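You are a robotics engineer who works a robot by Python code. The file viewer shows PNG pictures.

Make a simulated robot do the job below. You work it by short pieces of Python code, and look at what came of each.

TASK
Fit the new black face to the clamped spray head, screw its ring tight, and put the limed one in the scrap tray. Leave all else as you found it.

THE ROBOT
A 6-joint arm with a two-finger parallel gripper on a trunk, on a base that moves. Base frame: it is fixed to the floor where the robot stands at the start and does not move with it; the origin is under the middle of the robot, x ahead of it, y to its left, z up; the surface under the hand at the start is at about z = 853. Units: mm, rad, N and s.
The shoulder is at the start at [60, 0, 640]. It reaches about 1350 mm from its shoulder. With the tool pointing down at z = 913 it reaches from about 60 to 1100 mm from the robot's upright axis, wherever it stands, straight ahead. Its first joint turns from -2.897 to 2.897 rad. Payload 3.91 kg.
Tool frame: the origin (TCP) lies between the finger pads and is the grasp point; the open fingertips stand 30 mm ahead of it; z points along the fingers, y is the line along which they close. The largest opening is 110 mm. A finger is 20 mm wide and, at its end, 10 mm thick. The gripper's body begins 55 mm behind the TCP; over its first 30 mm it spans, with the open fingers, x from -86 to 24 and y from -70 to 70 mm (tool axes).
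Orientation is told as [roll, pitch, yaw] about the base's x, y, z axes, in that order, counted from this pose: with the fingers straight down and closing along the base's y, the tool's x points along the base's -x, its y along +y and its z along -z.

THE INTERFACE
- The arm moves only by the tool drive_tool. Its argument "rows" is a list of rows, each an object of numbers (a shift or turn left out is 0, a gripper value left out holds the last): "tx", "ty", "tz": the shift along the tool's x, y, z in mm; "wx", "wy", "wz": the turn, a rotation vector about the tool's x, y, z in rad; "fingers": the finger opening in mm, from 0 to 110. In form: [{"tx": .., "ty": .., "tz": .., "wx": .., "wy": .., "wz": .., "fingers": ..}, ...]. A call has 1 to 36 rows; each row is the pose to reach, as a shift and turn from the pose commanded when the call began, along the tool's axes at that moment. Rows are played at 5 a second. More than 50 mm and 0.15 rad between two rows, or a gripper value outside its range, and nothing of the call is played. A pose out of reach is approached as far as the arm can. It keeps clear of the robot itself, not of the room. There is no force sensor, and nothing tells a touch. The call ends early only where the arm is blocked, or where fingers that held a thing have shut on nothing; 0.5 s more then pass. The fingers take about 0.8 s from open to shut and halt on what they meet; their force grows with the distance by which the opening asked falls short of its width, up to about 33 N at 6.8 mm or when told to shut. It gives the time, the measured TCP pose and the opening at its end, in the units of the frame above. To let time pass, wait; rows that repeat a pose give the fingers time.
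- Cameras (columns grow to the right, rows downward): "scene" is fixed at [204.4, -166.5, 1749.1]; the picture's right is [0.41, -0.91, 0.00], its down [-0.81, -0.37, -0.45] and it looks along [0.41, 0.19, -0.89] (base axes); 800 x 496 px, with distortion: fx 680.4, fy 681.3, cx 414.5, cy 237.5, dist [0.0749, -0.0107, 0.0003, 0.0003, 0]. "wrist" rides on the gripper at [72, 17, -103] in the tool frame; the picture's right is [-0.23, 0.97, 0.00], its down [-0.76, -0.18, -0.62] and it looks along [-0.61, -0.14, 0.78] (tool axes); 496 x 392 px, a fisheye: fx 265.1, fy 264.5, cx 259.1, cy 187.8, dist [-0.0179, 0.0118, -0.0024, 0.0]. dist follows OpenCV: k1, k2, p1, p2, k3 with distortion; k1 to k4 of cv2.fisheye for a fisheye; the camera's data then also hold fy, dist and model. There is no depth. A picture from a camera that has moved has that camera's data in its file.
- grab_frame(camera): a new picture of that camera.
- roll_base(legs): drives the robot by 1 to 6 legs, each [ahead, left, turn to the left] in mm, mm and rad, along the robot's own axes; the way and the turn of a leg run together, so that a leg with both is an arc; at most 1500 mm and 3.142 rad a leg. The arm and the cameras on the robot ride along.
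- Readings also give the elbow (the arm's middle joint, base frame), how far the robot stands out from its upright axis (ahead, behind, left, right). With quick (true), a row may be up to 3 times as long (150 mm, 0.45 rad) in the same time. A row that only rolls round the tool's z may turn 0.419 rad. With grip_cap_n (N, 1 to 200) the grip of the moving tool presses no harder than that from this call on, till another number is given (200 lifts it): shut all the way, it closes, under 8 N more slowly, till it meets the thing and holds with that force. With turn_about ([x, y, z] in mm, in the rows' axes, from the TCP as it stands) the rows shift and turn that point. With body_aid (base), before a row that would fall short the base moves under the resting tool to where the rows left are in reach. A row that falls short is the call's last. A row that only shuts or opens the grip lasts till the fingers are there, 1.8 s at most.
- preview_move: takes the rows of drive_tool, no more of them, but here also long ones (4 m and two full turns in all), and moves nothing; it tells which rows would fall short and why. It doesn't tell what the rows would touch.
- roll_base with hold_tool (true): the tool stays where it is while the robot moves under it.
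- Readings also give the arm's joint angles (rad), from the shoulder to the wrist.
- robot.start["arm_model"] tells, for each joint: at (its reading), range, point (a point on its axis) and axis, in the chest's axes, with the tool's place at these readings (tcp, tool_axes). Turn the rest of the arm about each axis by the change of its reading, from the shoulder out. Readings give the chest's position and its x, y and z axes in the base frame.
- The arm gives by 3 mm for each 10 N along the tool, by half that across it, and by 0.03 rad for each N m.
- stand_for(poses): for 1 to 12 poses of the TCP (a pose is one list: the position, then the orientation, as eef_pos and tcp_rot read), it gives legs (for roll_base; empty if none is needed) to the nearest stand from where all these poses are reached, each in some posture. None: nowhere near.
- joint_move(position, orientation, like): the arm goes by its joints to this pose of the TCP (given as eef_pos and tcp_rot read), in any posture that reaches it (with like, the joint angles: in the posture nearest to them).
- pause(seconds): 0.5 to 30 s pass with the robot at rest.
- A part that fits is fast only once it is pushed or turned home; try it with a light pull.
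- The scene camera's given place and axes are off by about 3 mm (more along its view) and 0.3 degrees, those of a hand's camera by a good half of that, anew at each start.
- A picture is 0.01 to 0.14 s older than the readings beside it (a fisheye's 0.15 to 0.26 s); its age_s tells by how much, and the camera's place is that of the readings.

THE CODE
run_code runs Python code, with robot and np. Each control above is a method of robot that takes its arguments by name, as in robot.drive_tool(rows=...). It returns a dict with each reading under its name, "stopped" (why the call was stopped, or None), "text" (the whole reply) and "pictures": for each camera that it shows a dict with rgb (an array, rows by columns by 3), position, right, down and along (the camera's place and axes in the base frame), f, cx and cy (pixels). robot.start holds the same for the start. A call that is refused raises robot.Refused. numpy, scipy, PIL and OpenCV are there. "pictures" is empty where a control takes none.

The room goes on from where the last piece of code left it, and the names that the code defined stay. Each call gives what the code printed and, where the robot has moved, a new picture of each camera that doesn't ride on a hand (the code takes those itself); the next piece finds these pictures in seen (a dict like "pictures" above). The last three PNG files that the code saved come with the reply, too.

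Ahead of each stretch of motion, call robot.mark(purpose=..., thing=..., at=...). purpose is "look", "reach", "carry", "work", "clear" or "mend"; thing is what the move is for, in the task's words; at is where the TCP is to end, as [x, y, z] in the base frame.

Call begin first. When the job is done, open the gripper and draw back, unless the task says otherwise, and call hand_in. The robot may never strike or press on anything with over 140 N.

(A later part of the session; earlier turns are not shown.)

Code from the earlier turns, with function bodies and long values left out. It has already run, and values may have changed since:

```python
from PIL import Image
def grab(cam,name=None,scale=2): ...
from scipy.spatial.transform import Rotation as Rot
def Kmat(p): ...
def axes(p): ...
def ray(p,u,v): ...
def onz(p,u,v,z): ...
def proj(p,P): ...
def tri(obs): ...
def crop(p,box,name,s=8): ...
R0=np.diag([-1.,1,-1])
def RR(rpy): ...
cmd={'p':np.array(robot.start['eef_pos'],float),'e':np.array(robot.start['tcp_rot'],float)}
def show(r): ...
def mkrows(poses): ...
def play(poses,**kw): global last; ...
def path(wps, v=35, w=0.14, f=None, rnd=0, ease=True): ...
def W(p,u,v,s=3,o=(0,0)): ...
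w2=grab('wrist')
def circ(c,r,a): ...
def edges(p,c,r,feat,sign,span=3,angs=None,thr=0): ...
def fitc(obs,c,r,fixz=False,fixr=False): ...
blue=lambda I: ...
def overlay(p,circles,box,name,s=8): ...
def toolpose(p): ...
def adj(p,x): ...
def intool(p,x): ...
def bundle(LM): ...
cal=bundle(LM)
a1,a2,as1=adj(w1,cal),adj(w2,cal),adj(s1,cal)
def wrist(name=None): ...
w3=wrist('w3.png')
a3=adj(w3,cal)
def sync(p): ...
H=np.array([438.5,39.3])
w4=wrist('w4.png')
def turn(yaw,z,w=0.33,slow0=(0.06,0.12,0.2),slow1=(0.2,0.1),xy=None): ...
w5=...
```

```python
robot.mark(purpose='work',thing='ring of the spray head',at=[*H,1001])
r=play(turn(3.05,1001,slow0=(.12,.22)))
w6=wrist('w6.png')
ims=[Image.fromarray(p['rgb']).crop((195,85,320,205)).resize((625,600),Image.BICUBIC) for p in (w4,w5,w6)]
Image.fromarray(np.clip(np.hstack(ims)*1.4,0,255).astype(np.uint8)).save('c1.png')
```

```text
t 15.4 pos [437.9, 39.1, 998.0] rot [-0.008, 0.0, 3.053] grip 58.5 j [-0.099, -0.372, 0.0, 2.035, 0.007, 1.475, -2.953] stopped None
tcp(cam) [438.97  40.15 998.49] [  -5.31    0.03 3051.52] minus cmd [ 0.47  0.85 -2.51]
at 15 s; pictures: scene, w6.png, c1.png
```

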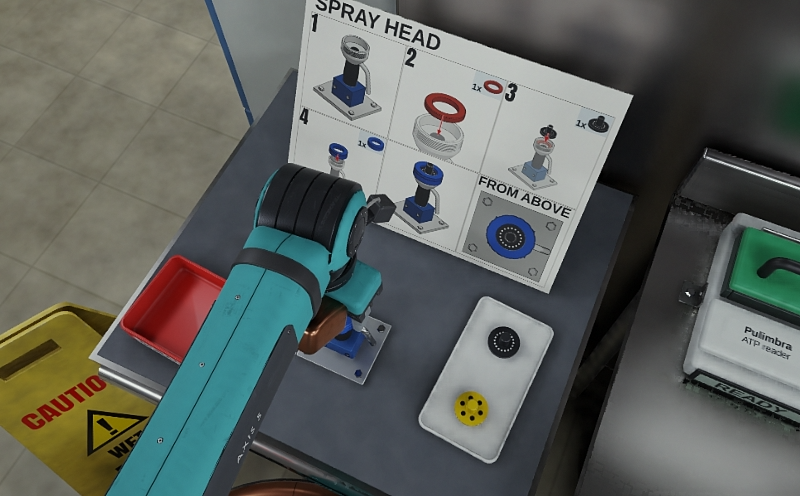

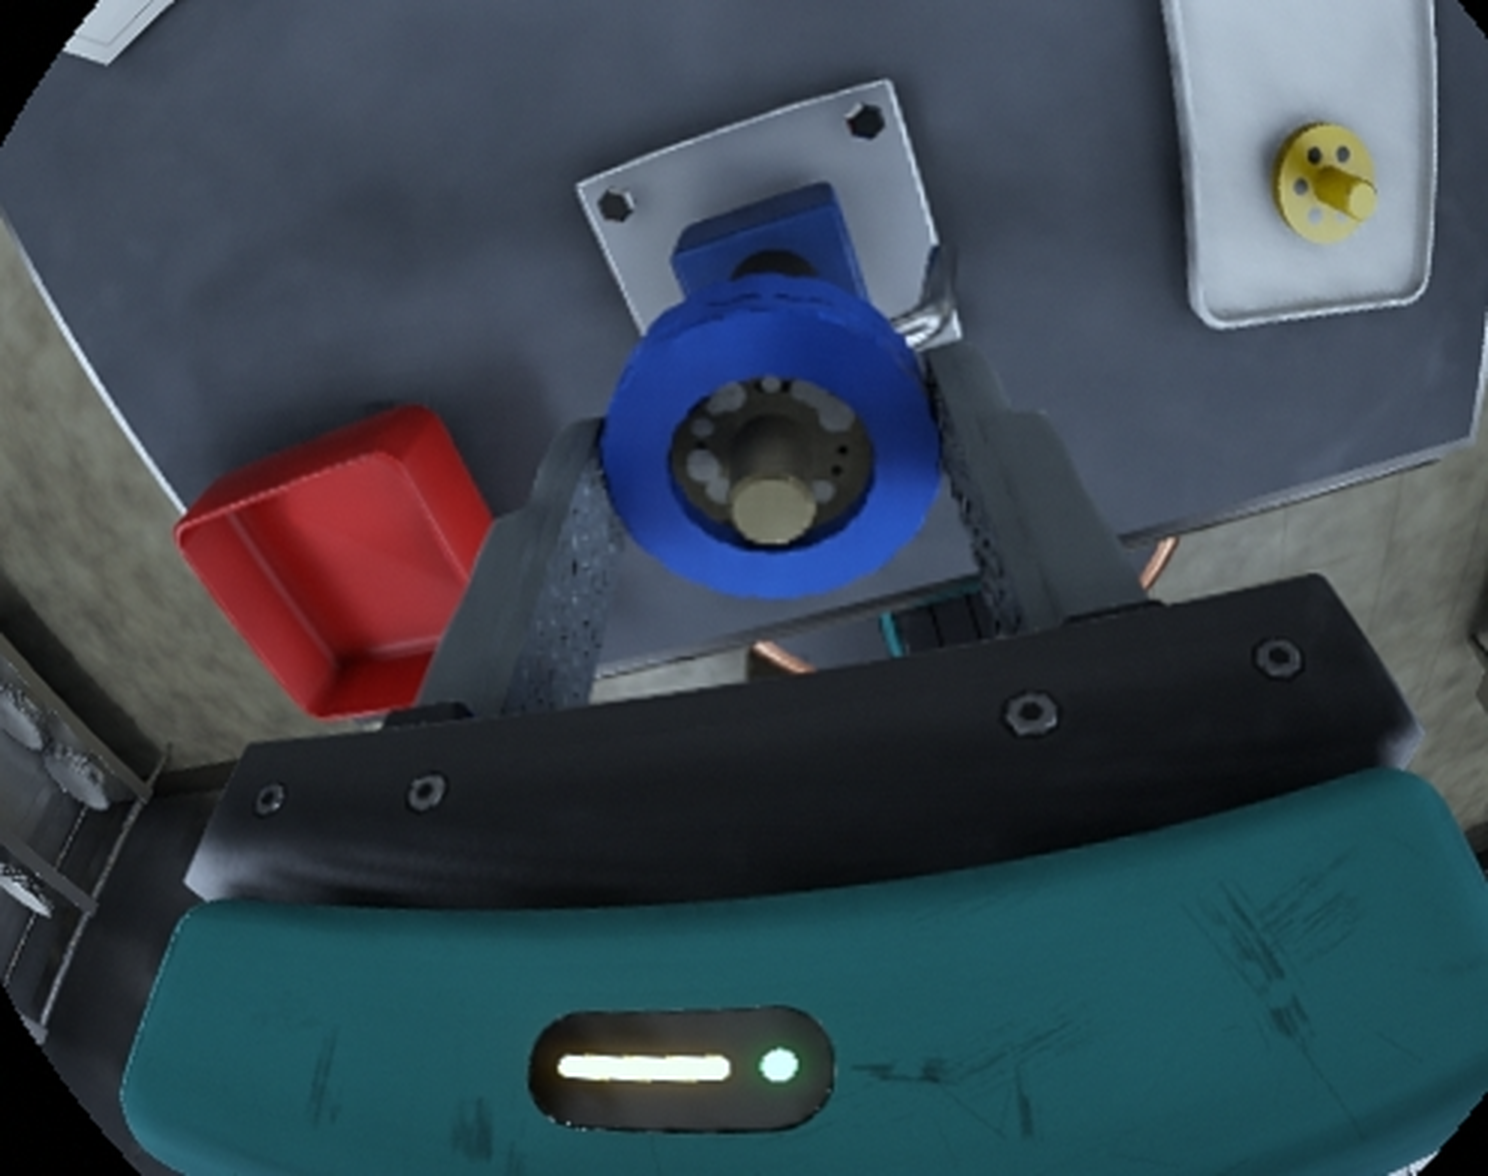

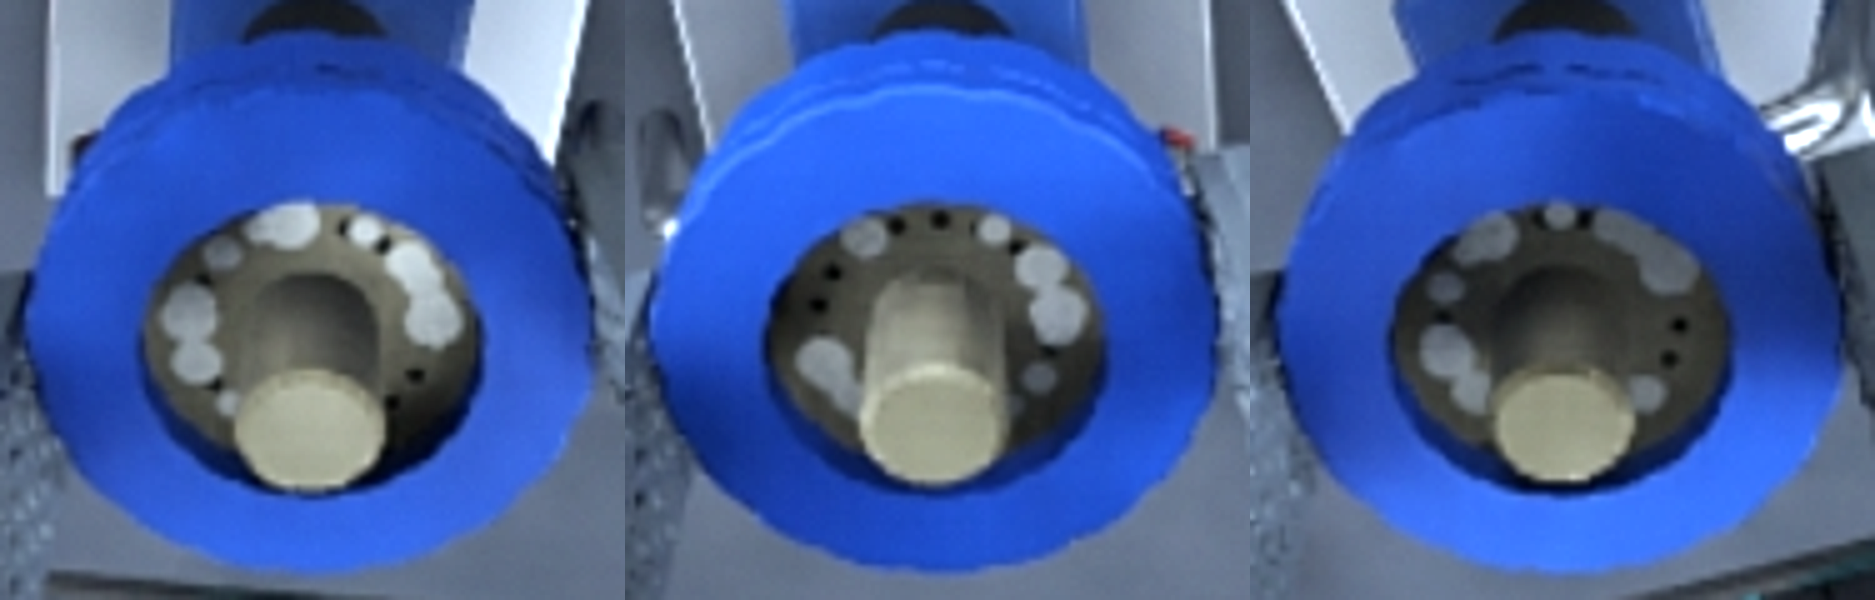

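```python
robot.mark(purpose='work',thing='ring of the spray head',at=[*H,1004])
r=play([([*H,1002.5],[0,0,3.05],None),([*H,1004],[0,0,3.05],None)])
w7=wrist()
ims=[Image.fromarray(p['rgb']).crop((195,85,320,205)).resize((625,600),Image.BICUBIC) for p in (w6,w7)]
Image.fromarray(np.clip(np.hstack(ims)*1.4,0,255).astype(np.uint8)).save('c1.png')
```

```text
t 16.0 pos [437.9, 39.1, 998.0] rot [-0.008, 0.0, 3.054] grip 58.5 j [-0.098, -0.372, 0.0, 2.035, 0.007, 1.475, -2.957] stopped None
tcp(cam) [438.94  40.19 998.48] [  -4.76    0.08 3052.93] minus cmd [ 0.44  0.89 -5.52]
at 16 s; pictures: scene, c1.png
```

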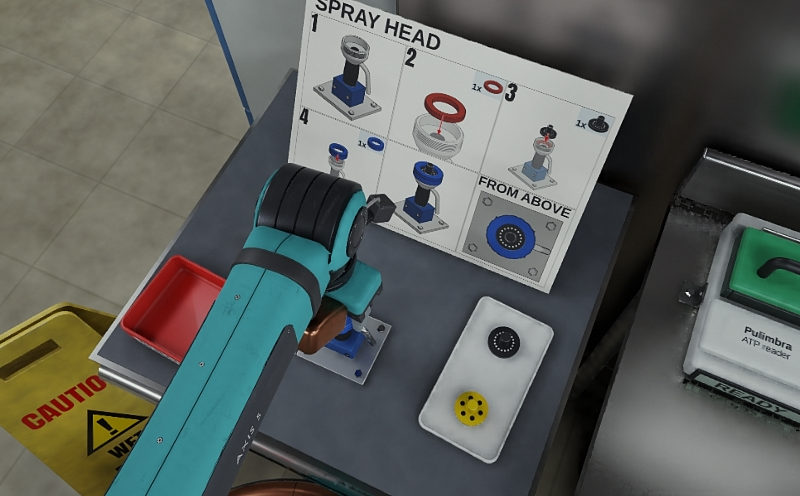

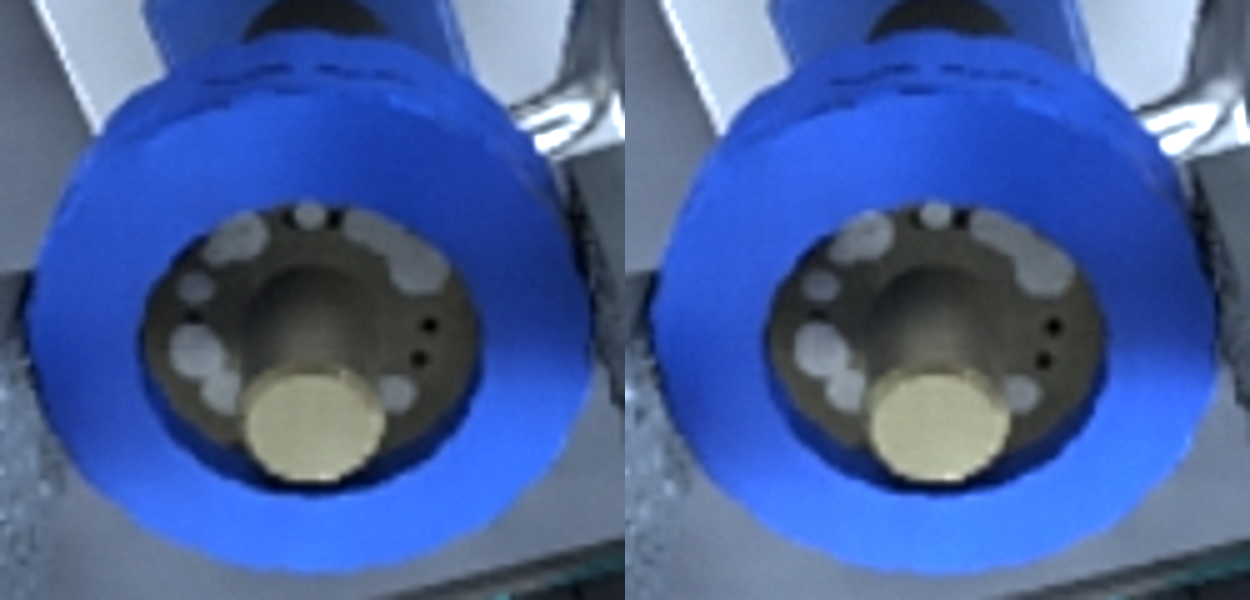

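```python
robot.mark(purpose='reach',thing='ring of the spray head',at=[*H,998])
r=play([([*H,998],[0,0,3.05],None),([*H,998],[0,0,3.05],76)])
ps=turn(-2.8,998,w=.41,slow0=(.25,),slow1=(.25,))
r=play(ps)
if not r['stopped']:
    robot.mark(purpose='work',thing='ring of the spray head',at=[*H,1003])
    r=play([([*H,998],[0,0,-2.8],0)]+turn(0.1,1003,slow0=(.12,.22)))
    w8=wrist('w8.png')
```

```text
t 16.8 pos [439.1, 37.1, 998.9] rot [-0.006, 0.001, 3.053] grip 76.5 j [-0.096, -0.368, 0.0, 2.033, 0.005, 1.475, -2.96] stopped None
t 20.5 pos [437.2, 37.7, 999.5] rot [0.003, 0.002, -2.798] grip 76.5 j [-0.103, -0.37, 0.0, 2.035, -0.002, 1.475, 2.899] stopped None
t 23.9 pos [437.7, 39.3, 999.2] rot [0.002, 0.003, 0.1] grip 58.1 j [-0.103, -0.368, 0.0, 2.032, 0.002, 1.48, 0.003] stopped None
tcp(cam) [438.95  40.32 998.49] [ 2.49  2.32 97.46] minus cmd [ 0.45  1.02 -4.51]
at 24 s; pictures: scene, w8.png
```

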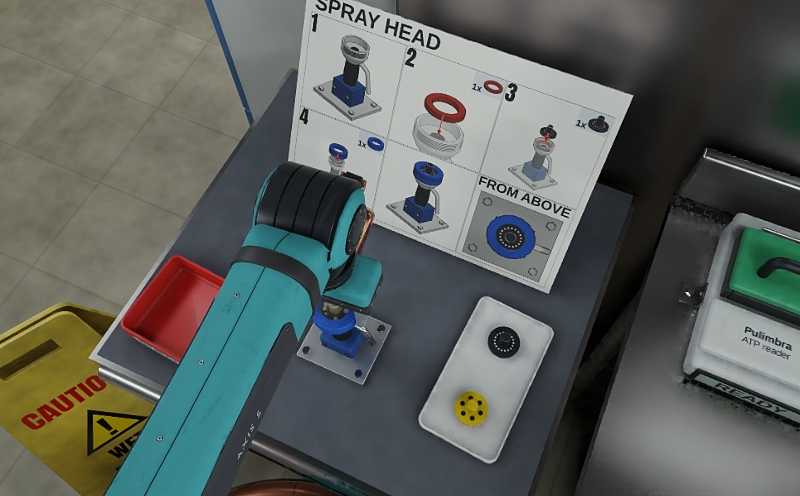

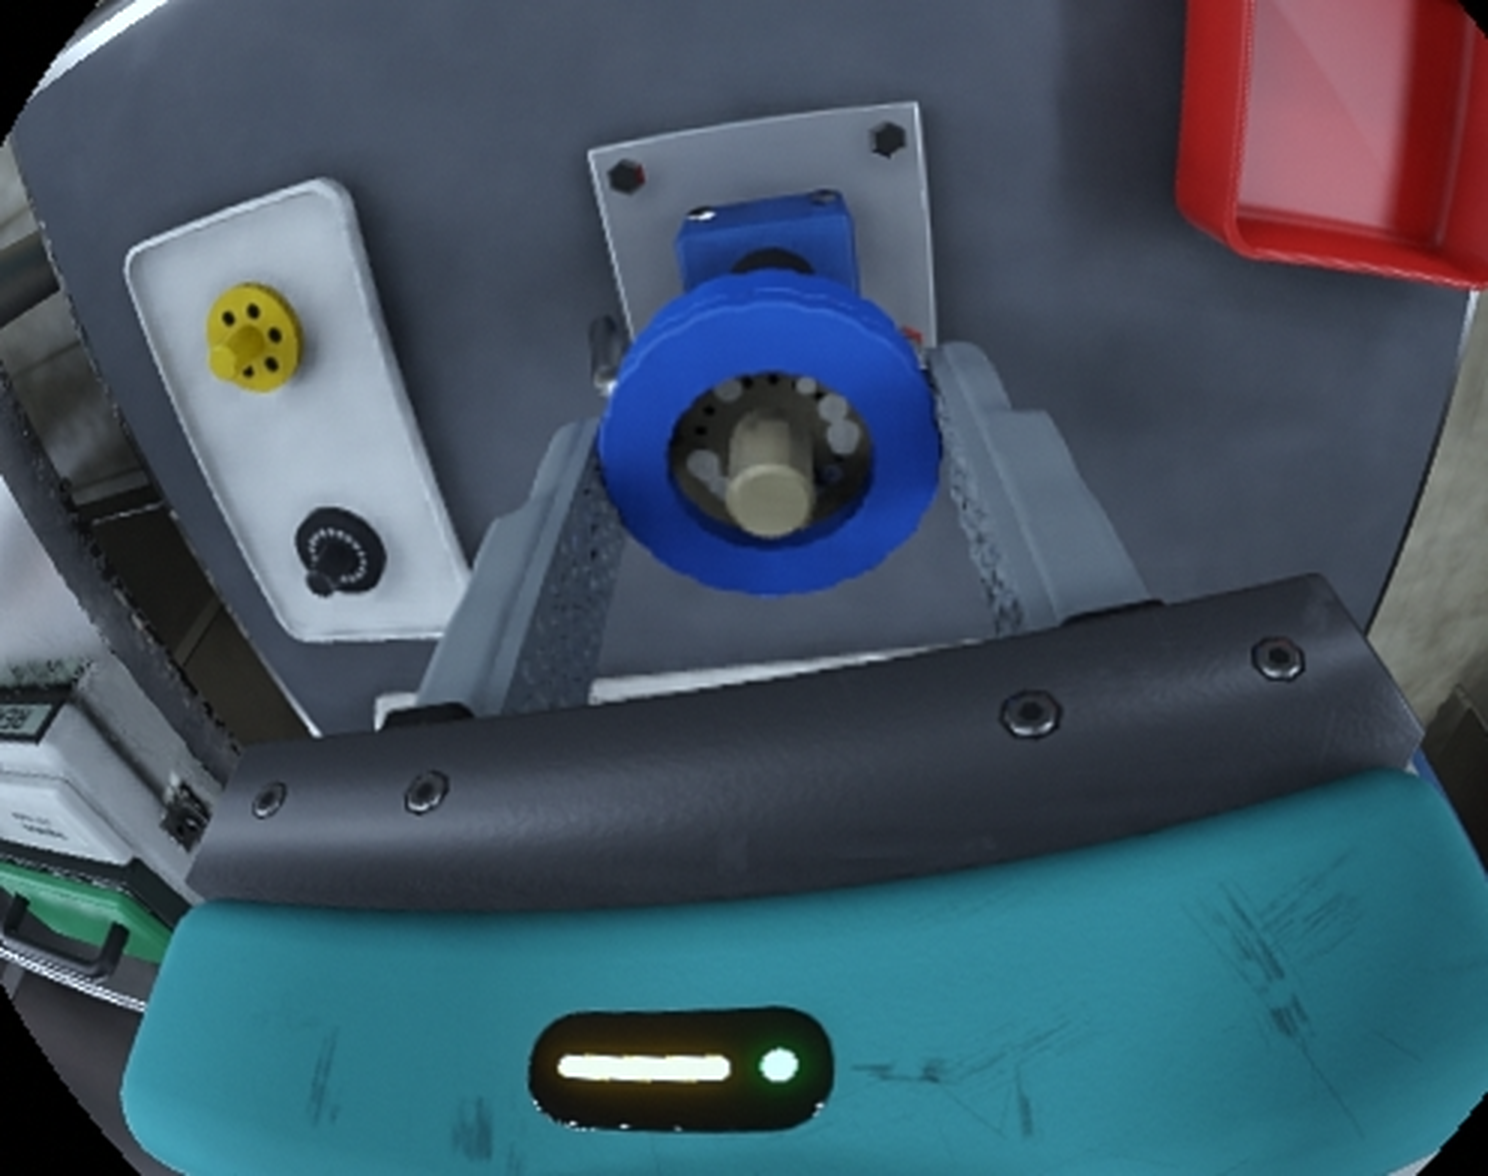

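```python
robot.mark(purpose='work',thing='ring of the spray head',at=[*H,1004.5])
r=play(turn(3.05,1004.5,slow0=(.12,.22)))
w9=wrist('w9.png')
```

```text
t 26.7 pos [437.5, 39.1, 1000.1] rot [-0.002, -0.008, 3.05] grip 58.1 j [-0.101, -0.368, 0.0, 2.03, 0.003, 1.485, -2.95] stopped None
tcp(cam) [437.93  39.47 999.68] [  -0.61   -9.2  3049.86] minus cmd [-0.57  0.17 -4.82]
at 27 s; pictures: scene, w9.png
```

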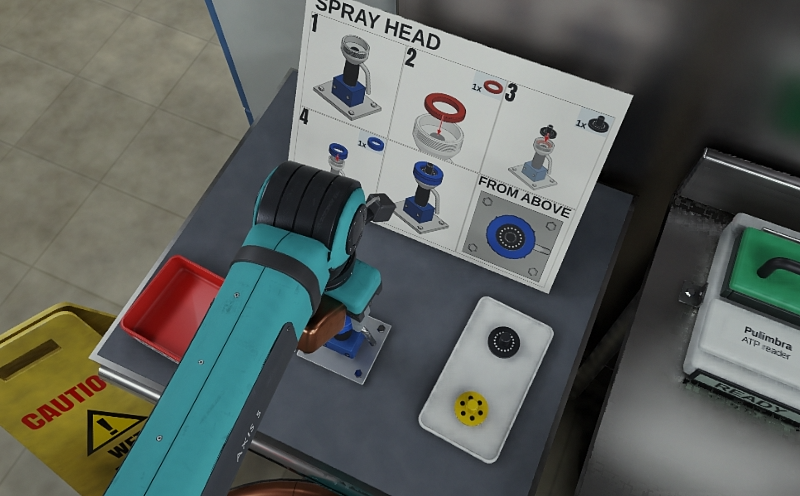

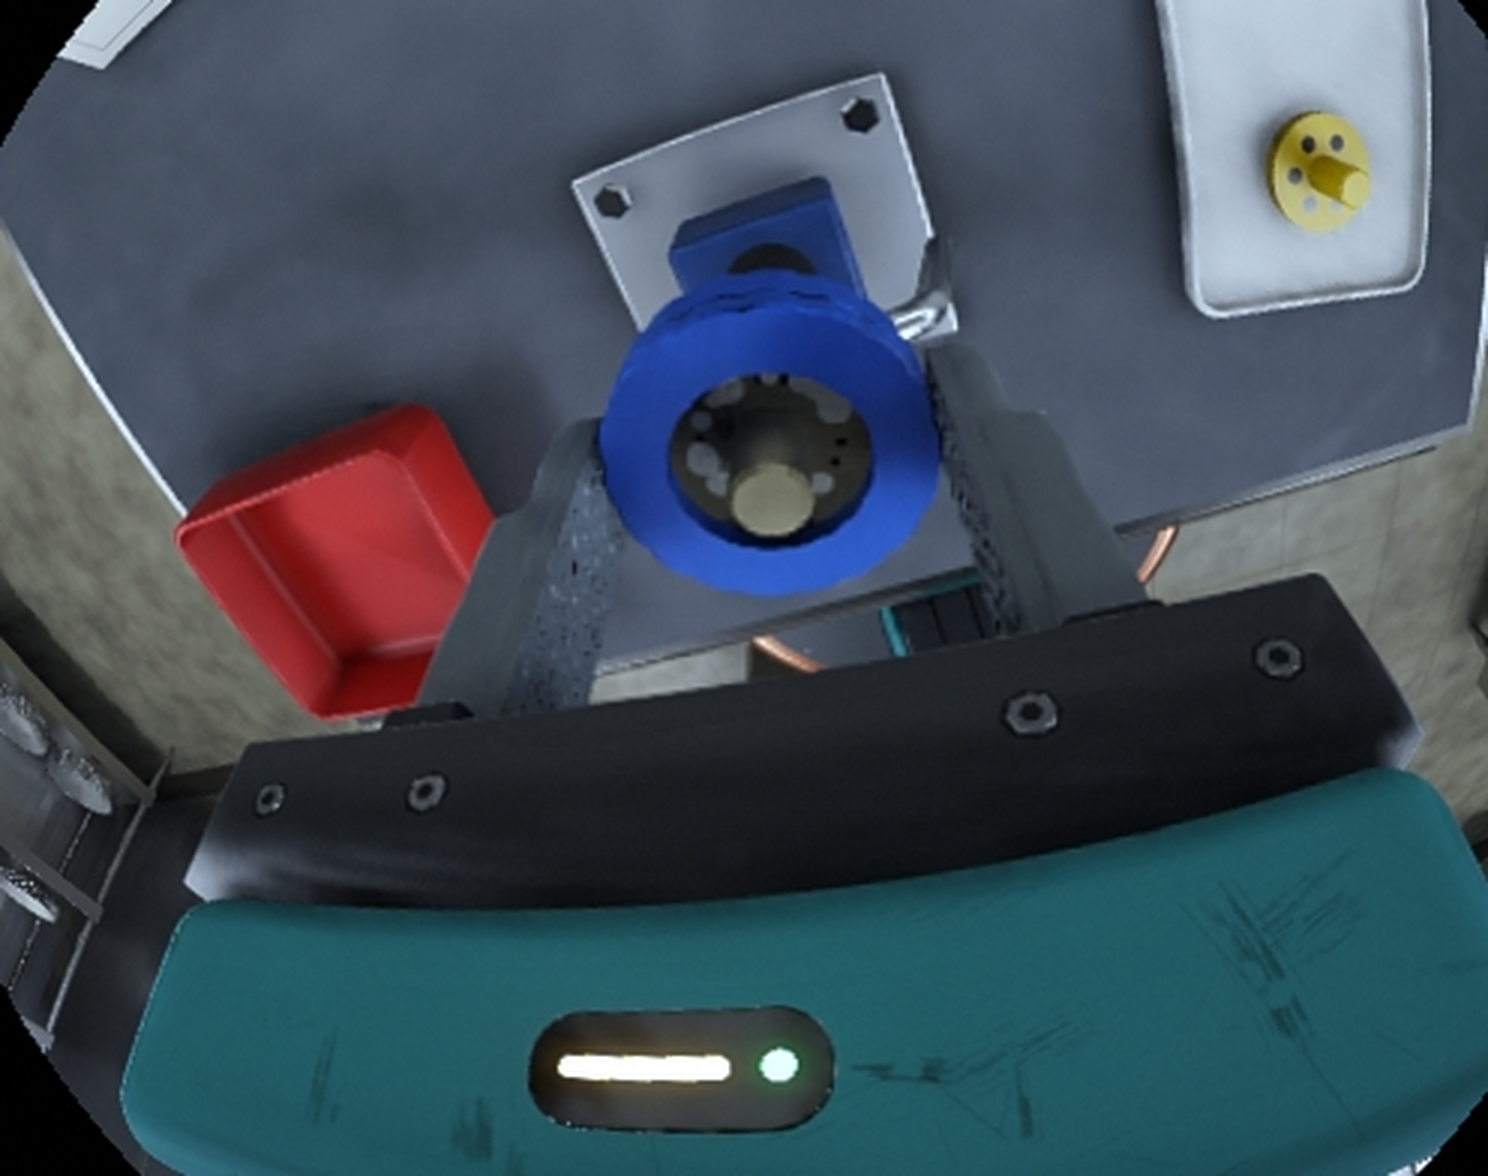

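```python
z=999.7
robot.mark(purpose='reach',thing='ring of the spray head',at=[*H,z])
r=play([([*H,z],[0,0,3.05],None),([*H,z],[0,0,3.05],76)])
r=play(turn(-2.8,z,w=.41,slow0=(.25,),slow1=(.25,)))
if not r['stopped']:
    w10=wrist()
    robot.mark(purpose='work',thing='ring of the spray head',at=[*H,z+5])
    r=play([([*H,z],[0,0,-2.8],0)]+turn(0.1,z+5,slow0=(.12,.22)))
    w11=wrist('w11.png')
```

```text
t 27.3 pos [438.3, 38.5, 1000.7] rot [-0.006, 0.001, 3.052] grip 75.6 j [-0.098, -0.368, 0.0, 2.03, 0.005, 1.478, -2.953] stopped None
t 31.1 pos [438.6, 37.7, 999.4] rot [-0.002, -0.003, -2.8] grip 75.6 j [-0.099, -0.368, 0.0, 2.032, 0.002, 1.48, 2.901] stopped None
tcp(cam) [437.61  38.63 999.75] [   -1.12    -3.19 -2800.41] minus cmd [-0.89 -0.67  0.05]
t 34.5 pos [438.0, 38.9, 1000.1] rot [0.0, 0.002, 0.097] grip 58.4 j [-0.103, -0.367, 0.0, 2.03, 0.0, 1.482, 0.005] stopped None
tcp(cam) [ 439.06   40.16 1000.71] [-0.81  1.49 97.12] minus cmd [ 0.56  0.86 -3.99]
at 35 s; pictures: scene, w11.png
```

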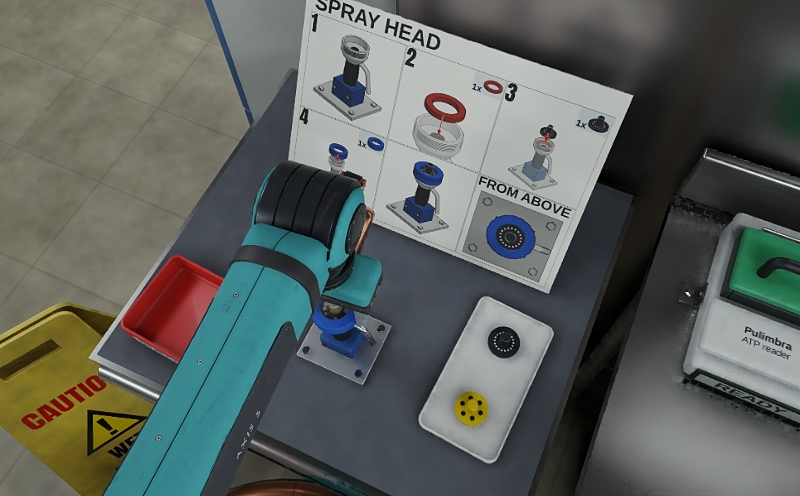

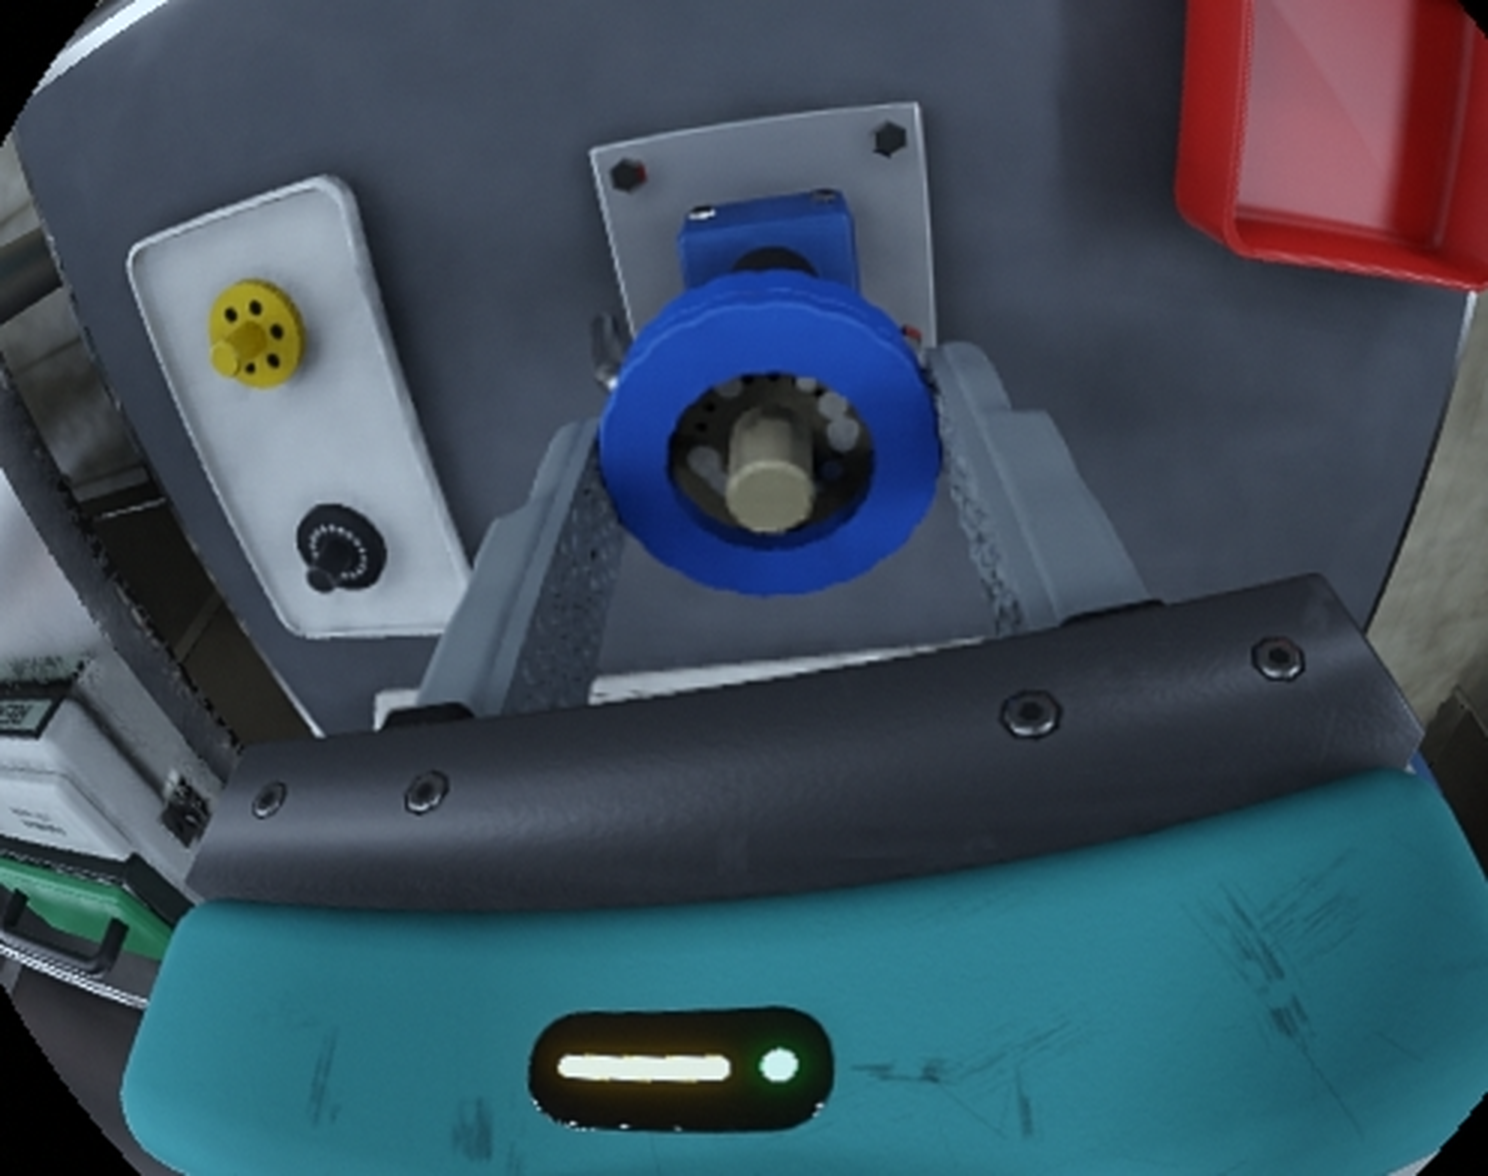

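```python
robot.mark(purpose='work',thing='ring of the spray head',at=[*H,1006.5])
r=play(turn(3.05,1006.5,slow0=(.12,.22)))
w12=wrist('w12.png')
```

```text
t 37.5 pos [437.4, 39.7, 1001.1] rot [-0.004, -0.004, 3.054] grip 58.4 j [-0.101, -0.37, 0.0, 2.03, 0.003, 1.484, -2.953] stopped None
tcp(cam) [ 438.97   40.3  1000.44] [  -3.68   -6.59 3052.2 ] minus cmd [ 0.47  1.   -6.06]
at 38 s; pictures: scene, w12.png
```

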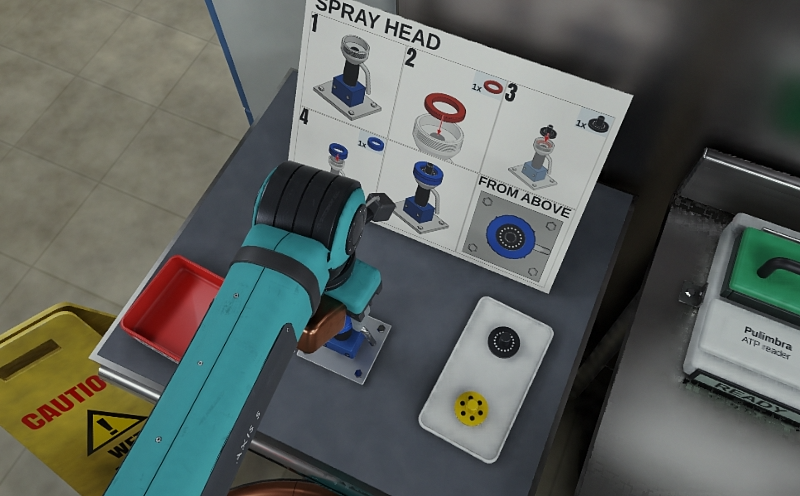

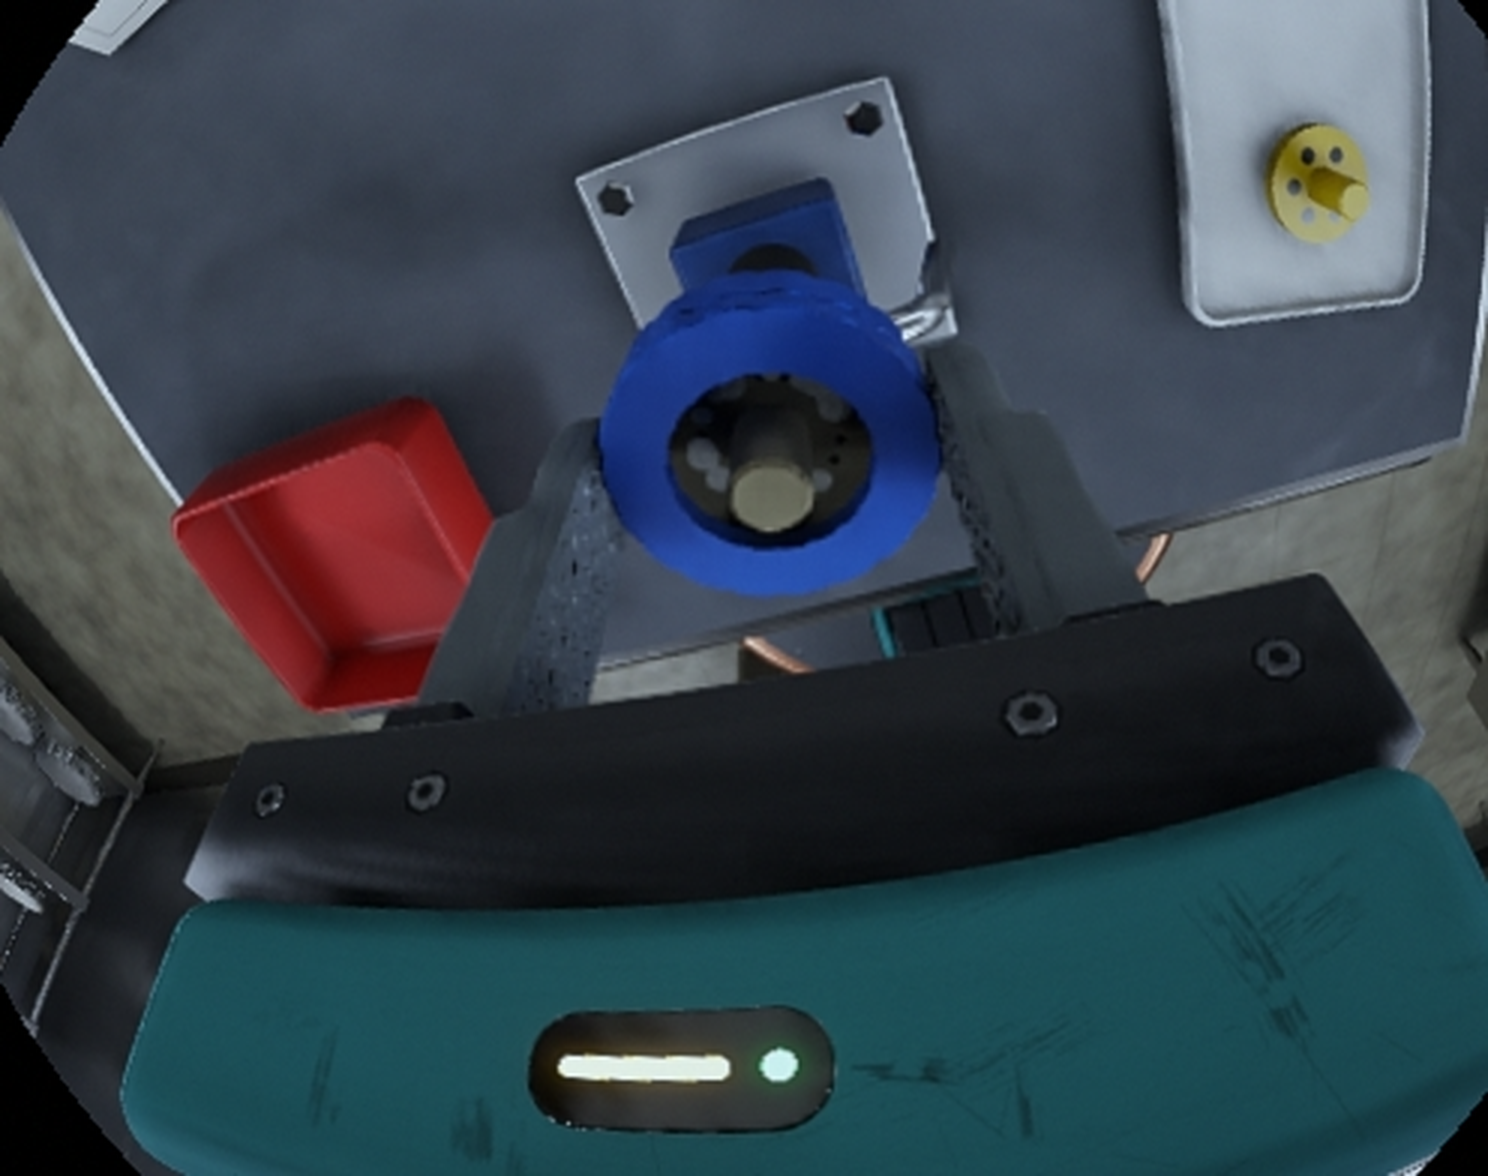

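```python
red=lambda I:I[...,0]+I[...,1]
def ring_in_tool(p,c=(0,0,16.5),r=17.8):
    q=intool(p,cal);c=np.array(c,float)
    for _ in range(2):
        x,e=fitc([(q,edges(q,c,r,lambda I:I[...,2]-.3*I[...,0],1))],c,r,fixz=True);c[:2]=x[:2]
    return x
def knob_in_tool(p,z=4):
    q=intool(p,cal);c=np.array([0,0,z],float)
    for _ in range(3):
        x,e=fitc([(q,edges(q,c,6.9,red,-1,span=2,angs=np.linspace(1.6,5.1,30)))],c,6.9,fixz=True);c[:2]=x[:2]
    return x
for n,p in dict(w4=w4,w5=w5,w6=w6,w8=w8,w9=w9,w10=w10,w11=w11,w12=w12).items():
    a=ring_in_tool(p);k=knob_in_tool(p);print(n,a,k,'rise',(k[0]-a[0])*104/69)
```

```text
w4 [-1.73  0.83 40.66 18.02] [-1.77  0.79  3.9   7.29] rise -0.05395870753094731
w5 [-1.67  0.85 16.68 18.03] [-1.09  0.86 -4.07  7.21] rise 0.8716686891589194
w6 [-1.71  0.81 16.21 17.97] [-1.58  1.21 -4.21  6.59] rise 0.19194770235170405
w8 [-0.89  0.88 16.55 18.02] [0.33 1.02 4.   6.79] rise 1.8348012541040126
w9 [-0.94  0.89 16.5  17.91] [-0.01  1.52  3.87  6.49] rise 1.410711351850074
w10 [-1.66 -0.51 16.45 18.02] [0.09 0.01 3.78 7.12] rise 2.627464780305936
w11 [-0.98  0.88 16.41 18.05] [1.3  1.35 4.   6.99] rise 3.4397943515541387
w12 [-0.95  0.83 16.5  17.97] [0.84 1.61 4.11 6.37] rise 2.697545788003622
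at 38 s; pictures: none, as the robot has not moved
```

```python
z=1000.7
robot.mark(purpose='reach',thing='ring of the spray head',at=[*H,z])
r=play([([*H,z],[0,0,3.05],None),([*H,z],[0,0,3.05],76)])
r=play(turn(-2.8,z,w=.41,slow0=(.25,),slow1=(.25,)))
if not r['stopped']:
    w13=wrist()
    robot.mark(purpose='work',thing='ring of the spray head',at=[*H,z+5])
    r=play([([*H,z],[0,0,-2.8],0)]+turn(0.1,z+5,slow0=(.12,.22)))
    w14=wrist('w14.png')
```

```text
t 38.2 pos [438.1, 38.4, 1000.9] rot [-0.004, -0.004, 3.056] grip 76.2 j [-0.098, -0.367, 0.0, 2.026, 0.003, 1.485, -2.958] stopped None
t 42.1 pos [437.6, 37.9, 1001.5] rot [0.001, 0.001, -2.801] grip 76.2 j [-0.101, -0.37, 0.0, 2.03, 0.0, 1.478, 2.902] stopped None
tcp(cam) [ 439.69   39.38 1000.61] [    1.63     0.93 -2802.84] minus cmd [ 1.19  0.08 -0.09]
t 45.5 pos [438.7, 38.5, 1005.0] rot [0.005, 0.006, 0.099] grip 58.3 j [-0.099, -0.365, 0.0, 2.018, 0.003, 1.494, 0.0] stopped None
tcp(cam) [ 439.37   39.11 1005.43] [ 4.77  4.06 99.84] minus cmd [ 0.87 -0.19 -0.27]
at 46 s; pictures: scene, w14.png
```

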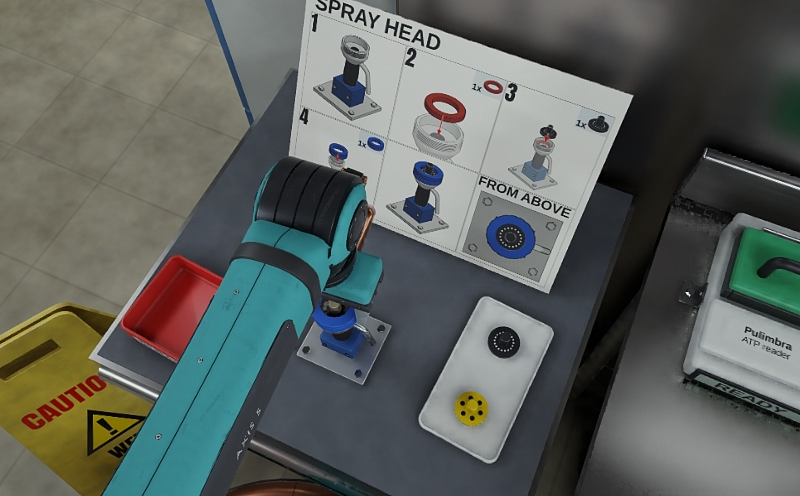

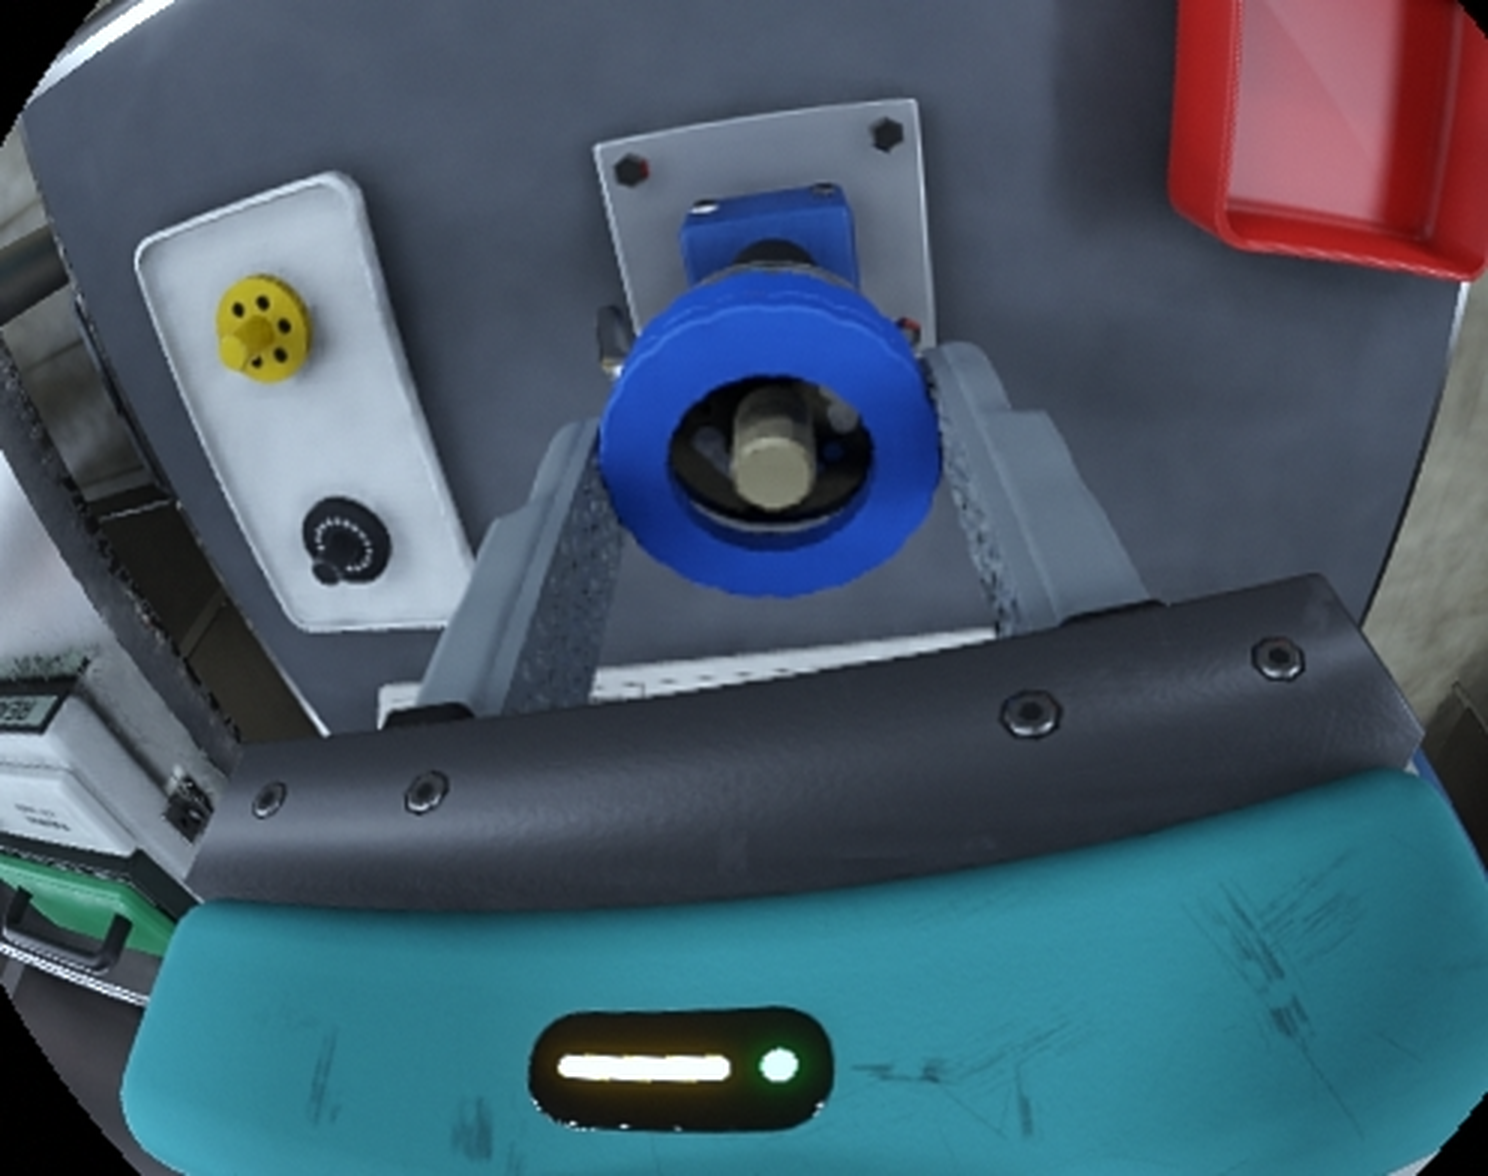

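```python
print(ring_in_tool(w14))
PK=np.array([515,165.])
robot.mark(purpose='carry',thing='ring of the spray head',at=[*PK,884])
p1=path([(*H,1022,.1)],v=9,ease=False)
sv={k:v.copy() for k,v in cmd.items()}
def chain(segs):
    sv={k:v.copy() for k,v in cmd.items()};out=[]
    for wps,kw in segs:
        ps=path(wps,**kw);out+=ps;cmd['p']=np.array(ps[-1][0]);cmd['e']=np.array(ps[-1][1])
    cmd.update(sv);return out
ps=chain([([(*H,1018,.1)],dict(v=7,ease=False)),([(*H,1055,.1),(*PK,1045,.1),(*PK,897,.1)],dict(v=35,rnd=22)),([(*PK,884,.1)],dict(v=5,ease=False))])
r=play(ps)
w15=wrist('w15.png');print(ring_in_tool(w15))
```

```text
[-1.36  0.82 16.5  17.96]
t 49.0 pos [514.8, 164.9, 884.2] rot [0.001, 0.003, 0.096] grip 58.3 j [-0.346, -0.161, 0.0, 2.075, 0.0, 1.229, 0.25] stopped None
tcp(cam) [515.01 165.24 886.74] [ 0.02  0.78 95.57] minus cmd [0.01 0.24 2.74]
[ 0.28  1.24 16.5  16.71]
at 49 s; pictures: scene, w15.png
```

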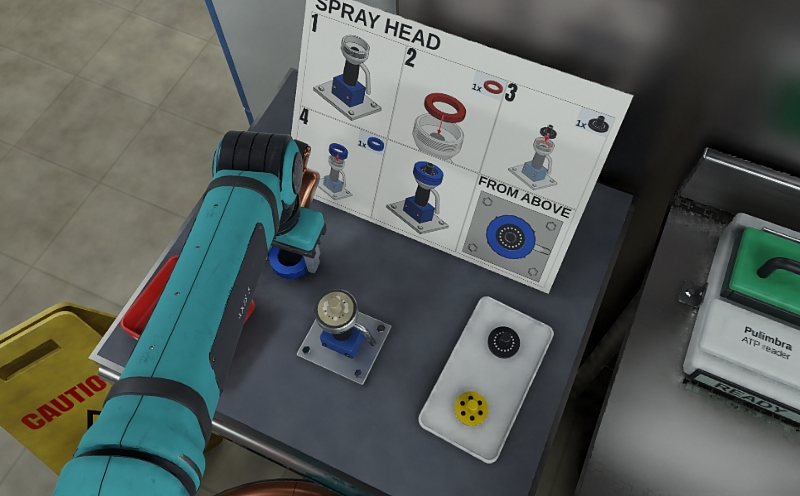

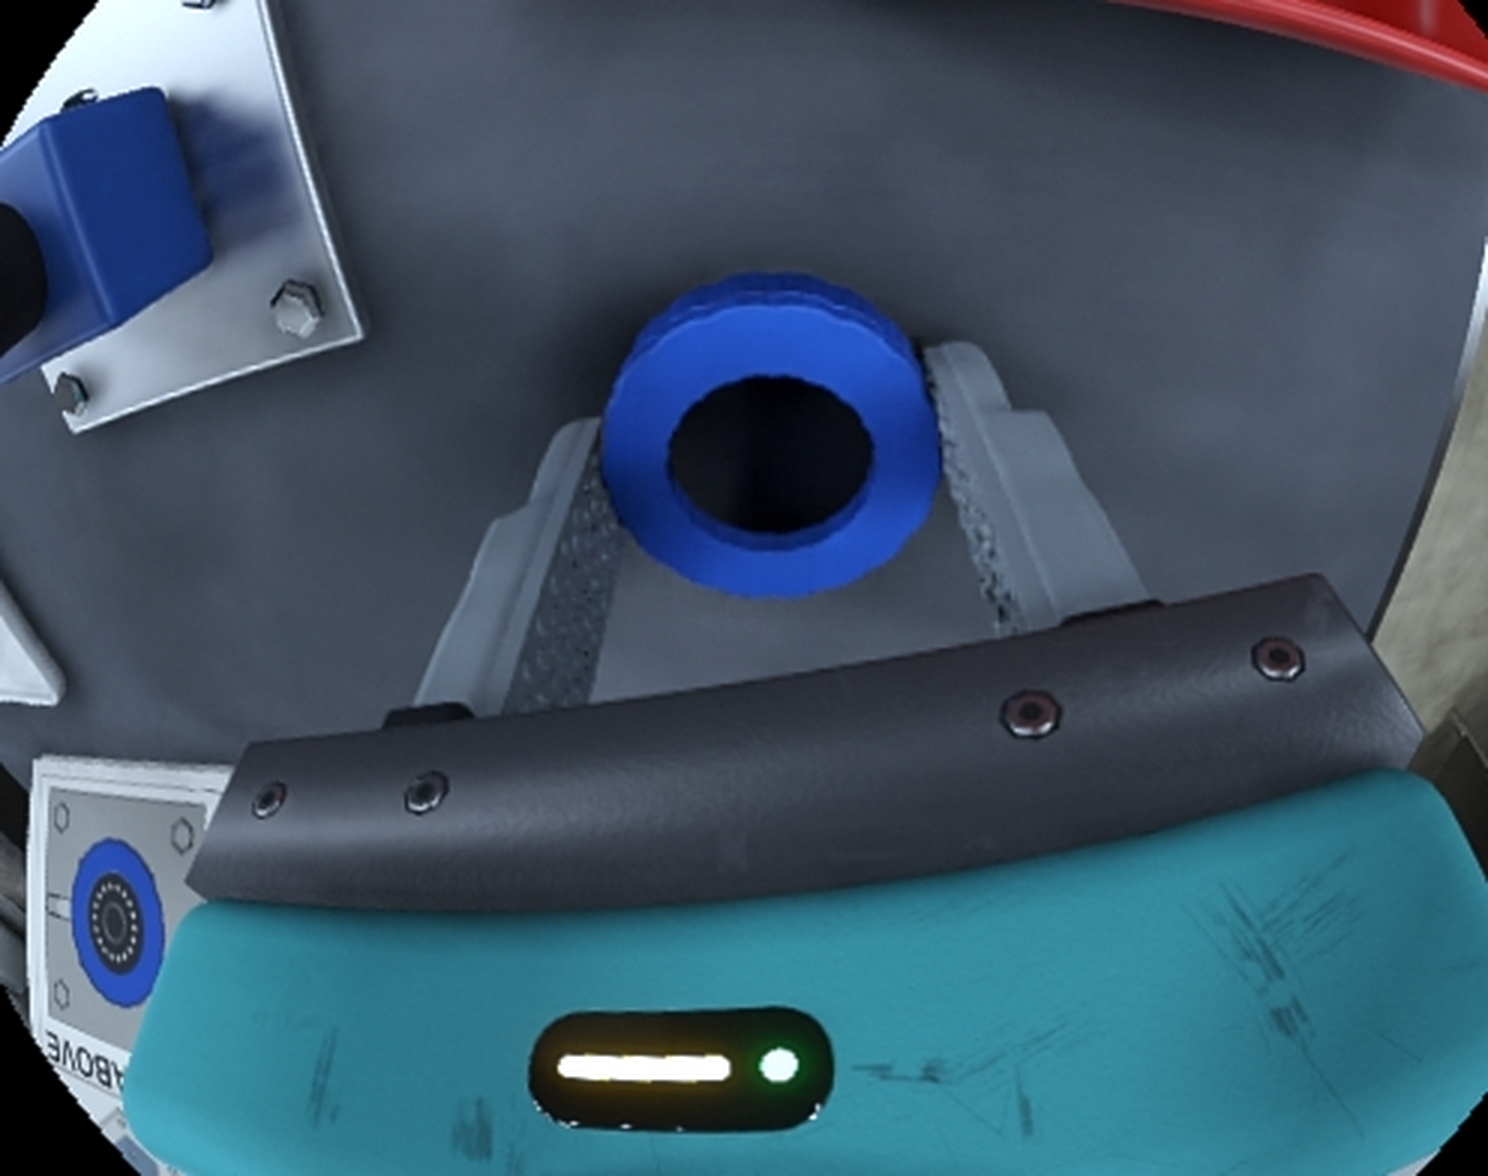

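```python
s3=grab('scene');crop(s3,(300,280,380,360),'c1.png',12)
# scrap tray corners
A3,A6,A2,A5=[adj(p,cal) for p in (w3,w6,w2,w5)]
print(tri([W(A3,316,287),W(A6,395,455),W(A2,386,243),W(A5,1250,255)]))
print(tri([W(A3,57,285),W(A6,180,530),W(A2,129,245)]))
print(tri([W(A3,347,572),W(A2,400,514)]))
print(tri([W(A3,122,535),W(A6,317,714),W(A2,172,483)]))
robot.mark(purpose='clear',thing='ring of the spray head',at=[*PK,950])
r=play([([*PK,884],[0,0,.1],76)])
w16=wrist()
robot.mark(purpose='reach',thing='limed face',at=[*H,1009])
ps=path([(*PK,1050,.1),(*H,1055,.1),(*H,1030,.1)],v=36,rnd=35)
ps=[(p,e,76 if p[2]<940 else 36) for p,e,f in ps]
r=play(ps)
w17=wrist('w17.png')
```

```text
(array([433.09, 176.54, 889.65]), [np.float64(2.3253456638758507), np.float64(3.5547851244640802), np.float64(2.7016642091774252), np.float64(4.832410489212446)])
(array([439.5 , 303.47, 882.67]), [np.float64(1.1267487594853556), np.float64(2.2162051405878063), np.float64(1.6561864184868587)])
(array([317.99, 188.17, 884.72]), [np.float64(0.19001256966390082), np.float64(0.19001256966402505)])
(array([319.81, 318.86, 878.62]), [np.float64(1.656547025448044), np.float64(1.330232040757283), np.float64(1.8439207192081486)])
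t 49.6 pos [514.6, 164.8, 884.4] rot [0.001, 0.003, 0.096] grip 76.6 j [-0.347, -0.161, 0.0, 2.077, 0.002, 1.227, 0.25] stopped None
tcp(cam) [514.07 164.53 883.21] [ 0.79  1.1  95.68] minus cmd [-0.93 -0.47 -0.79]
t 52.3 pos [439.2, 37.1, 1030.1] rot [0.004, -0.001, 0.097] grip 36.4 j [-0.098, -0.368, 0.0, 1.976, 0.003, 1.531, 0.002] stopped None
tcp(cam) [ 439.82   37.9  1028.98] [ 4.47 -3.56 96.36] minus cmd [ 1.32 -1.4  -1.02]
at 52 s; pictures: scene, c1.png, w17.png
```

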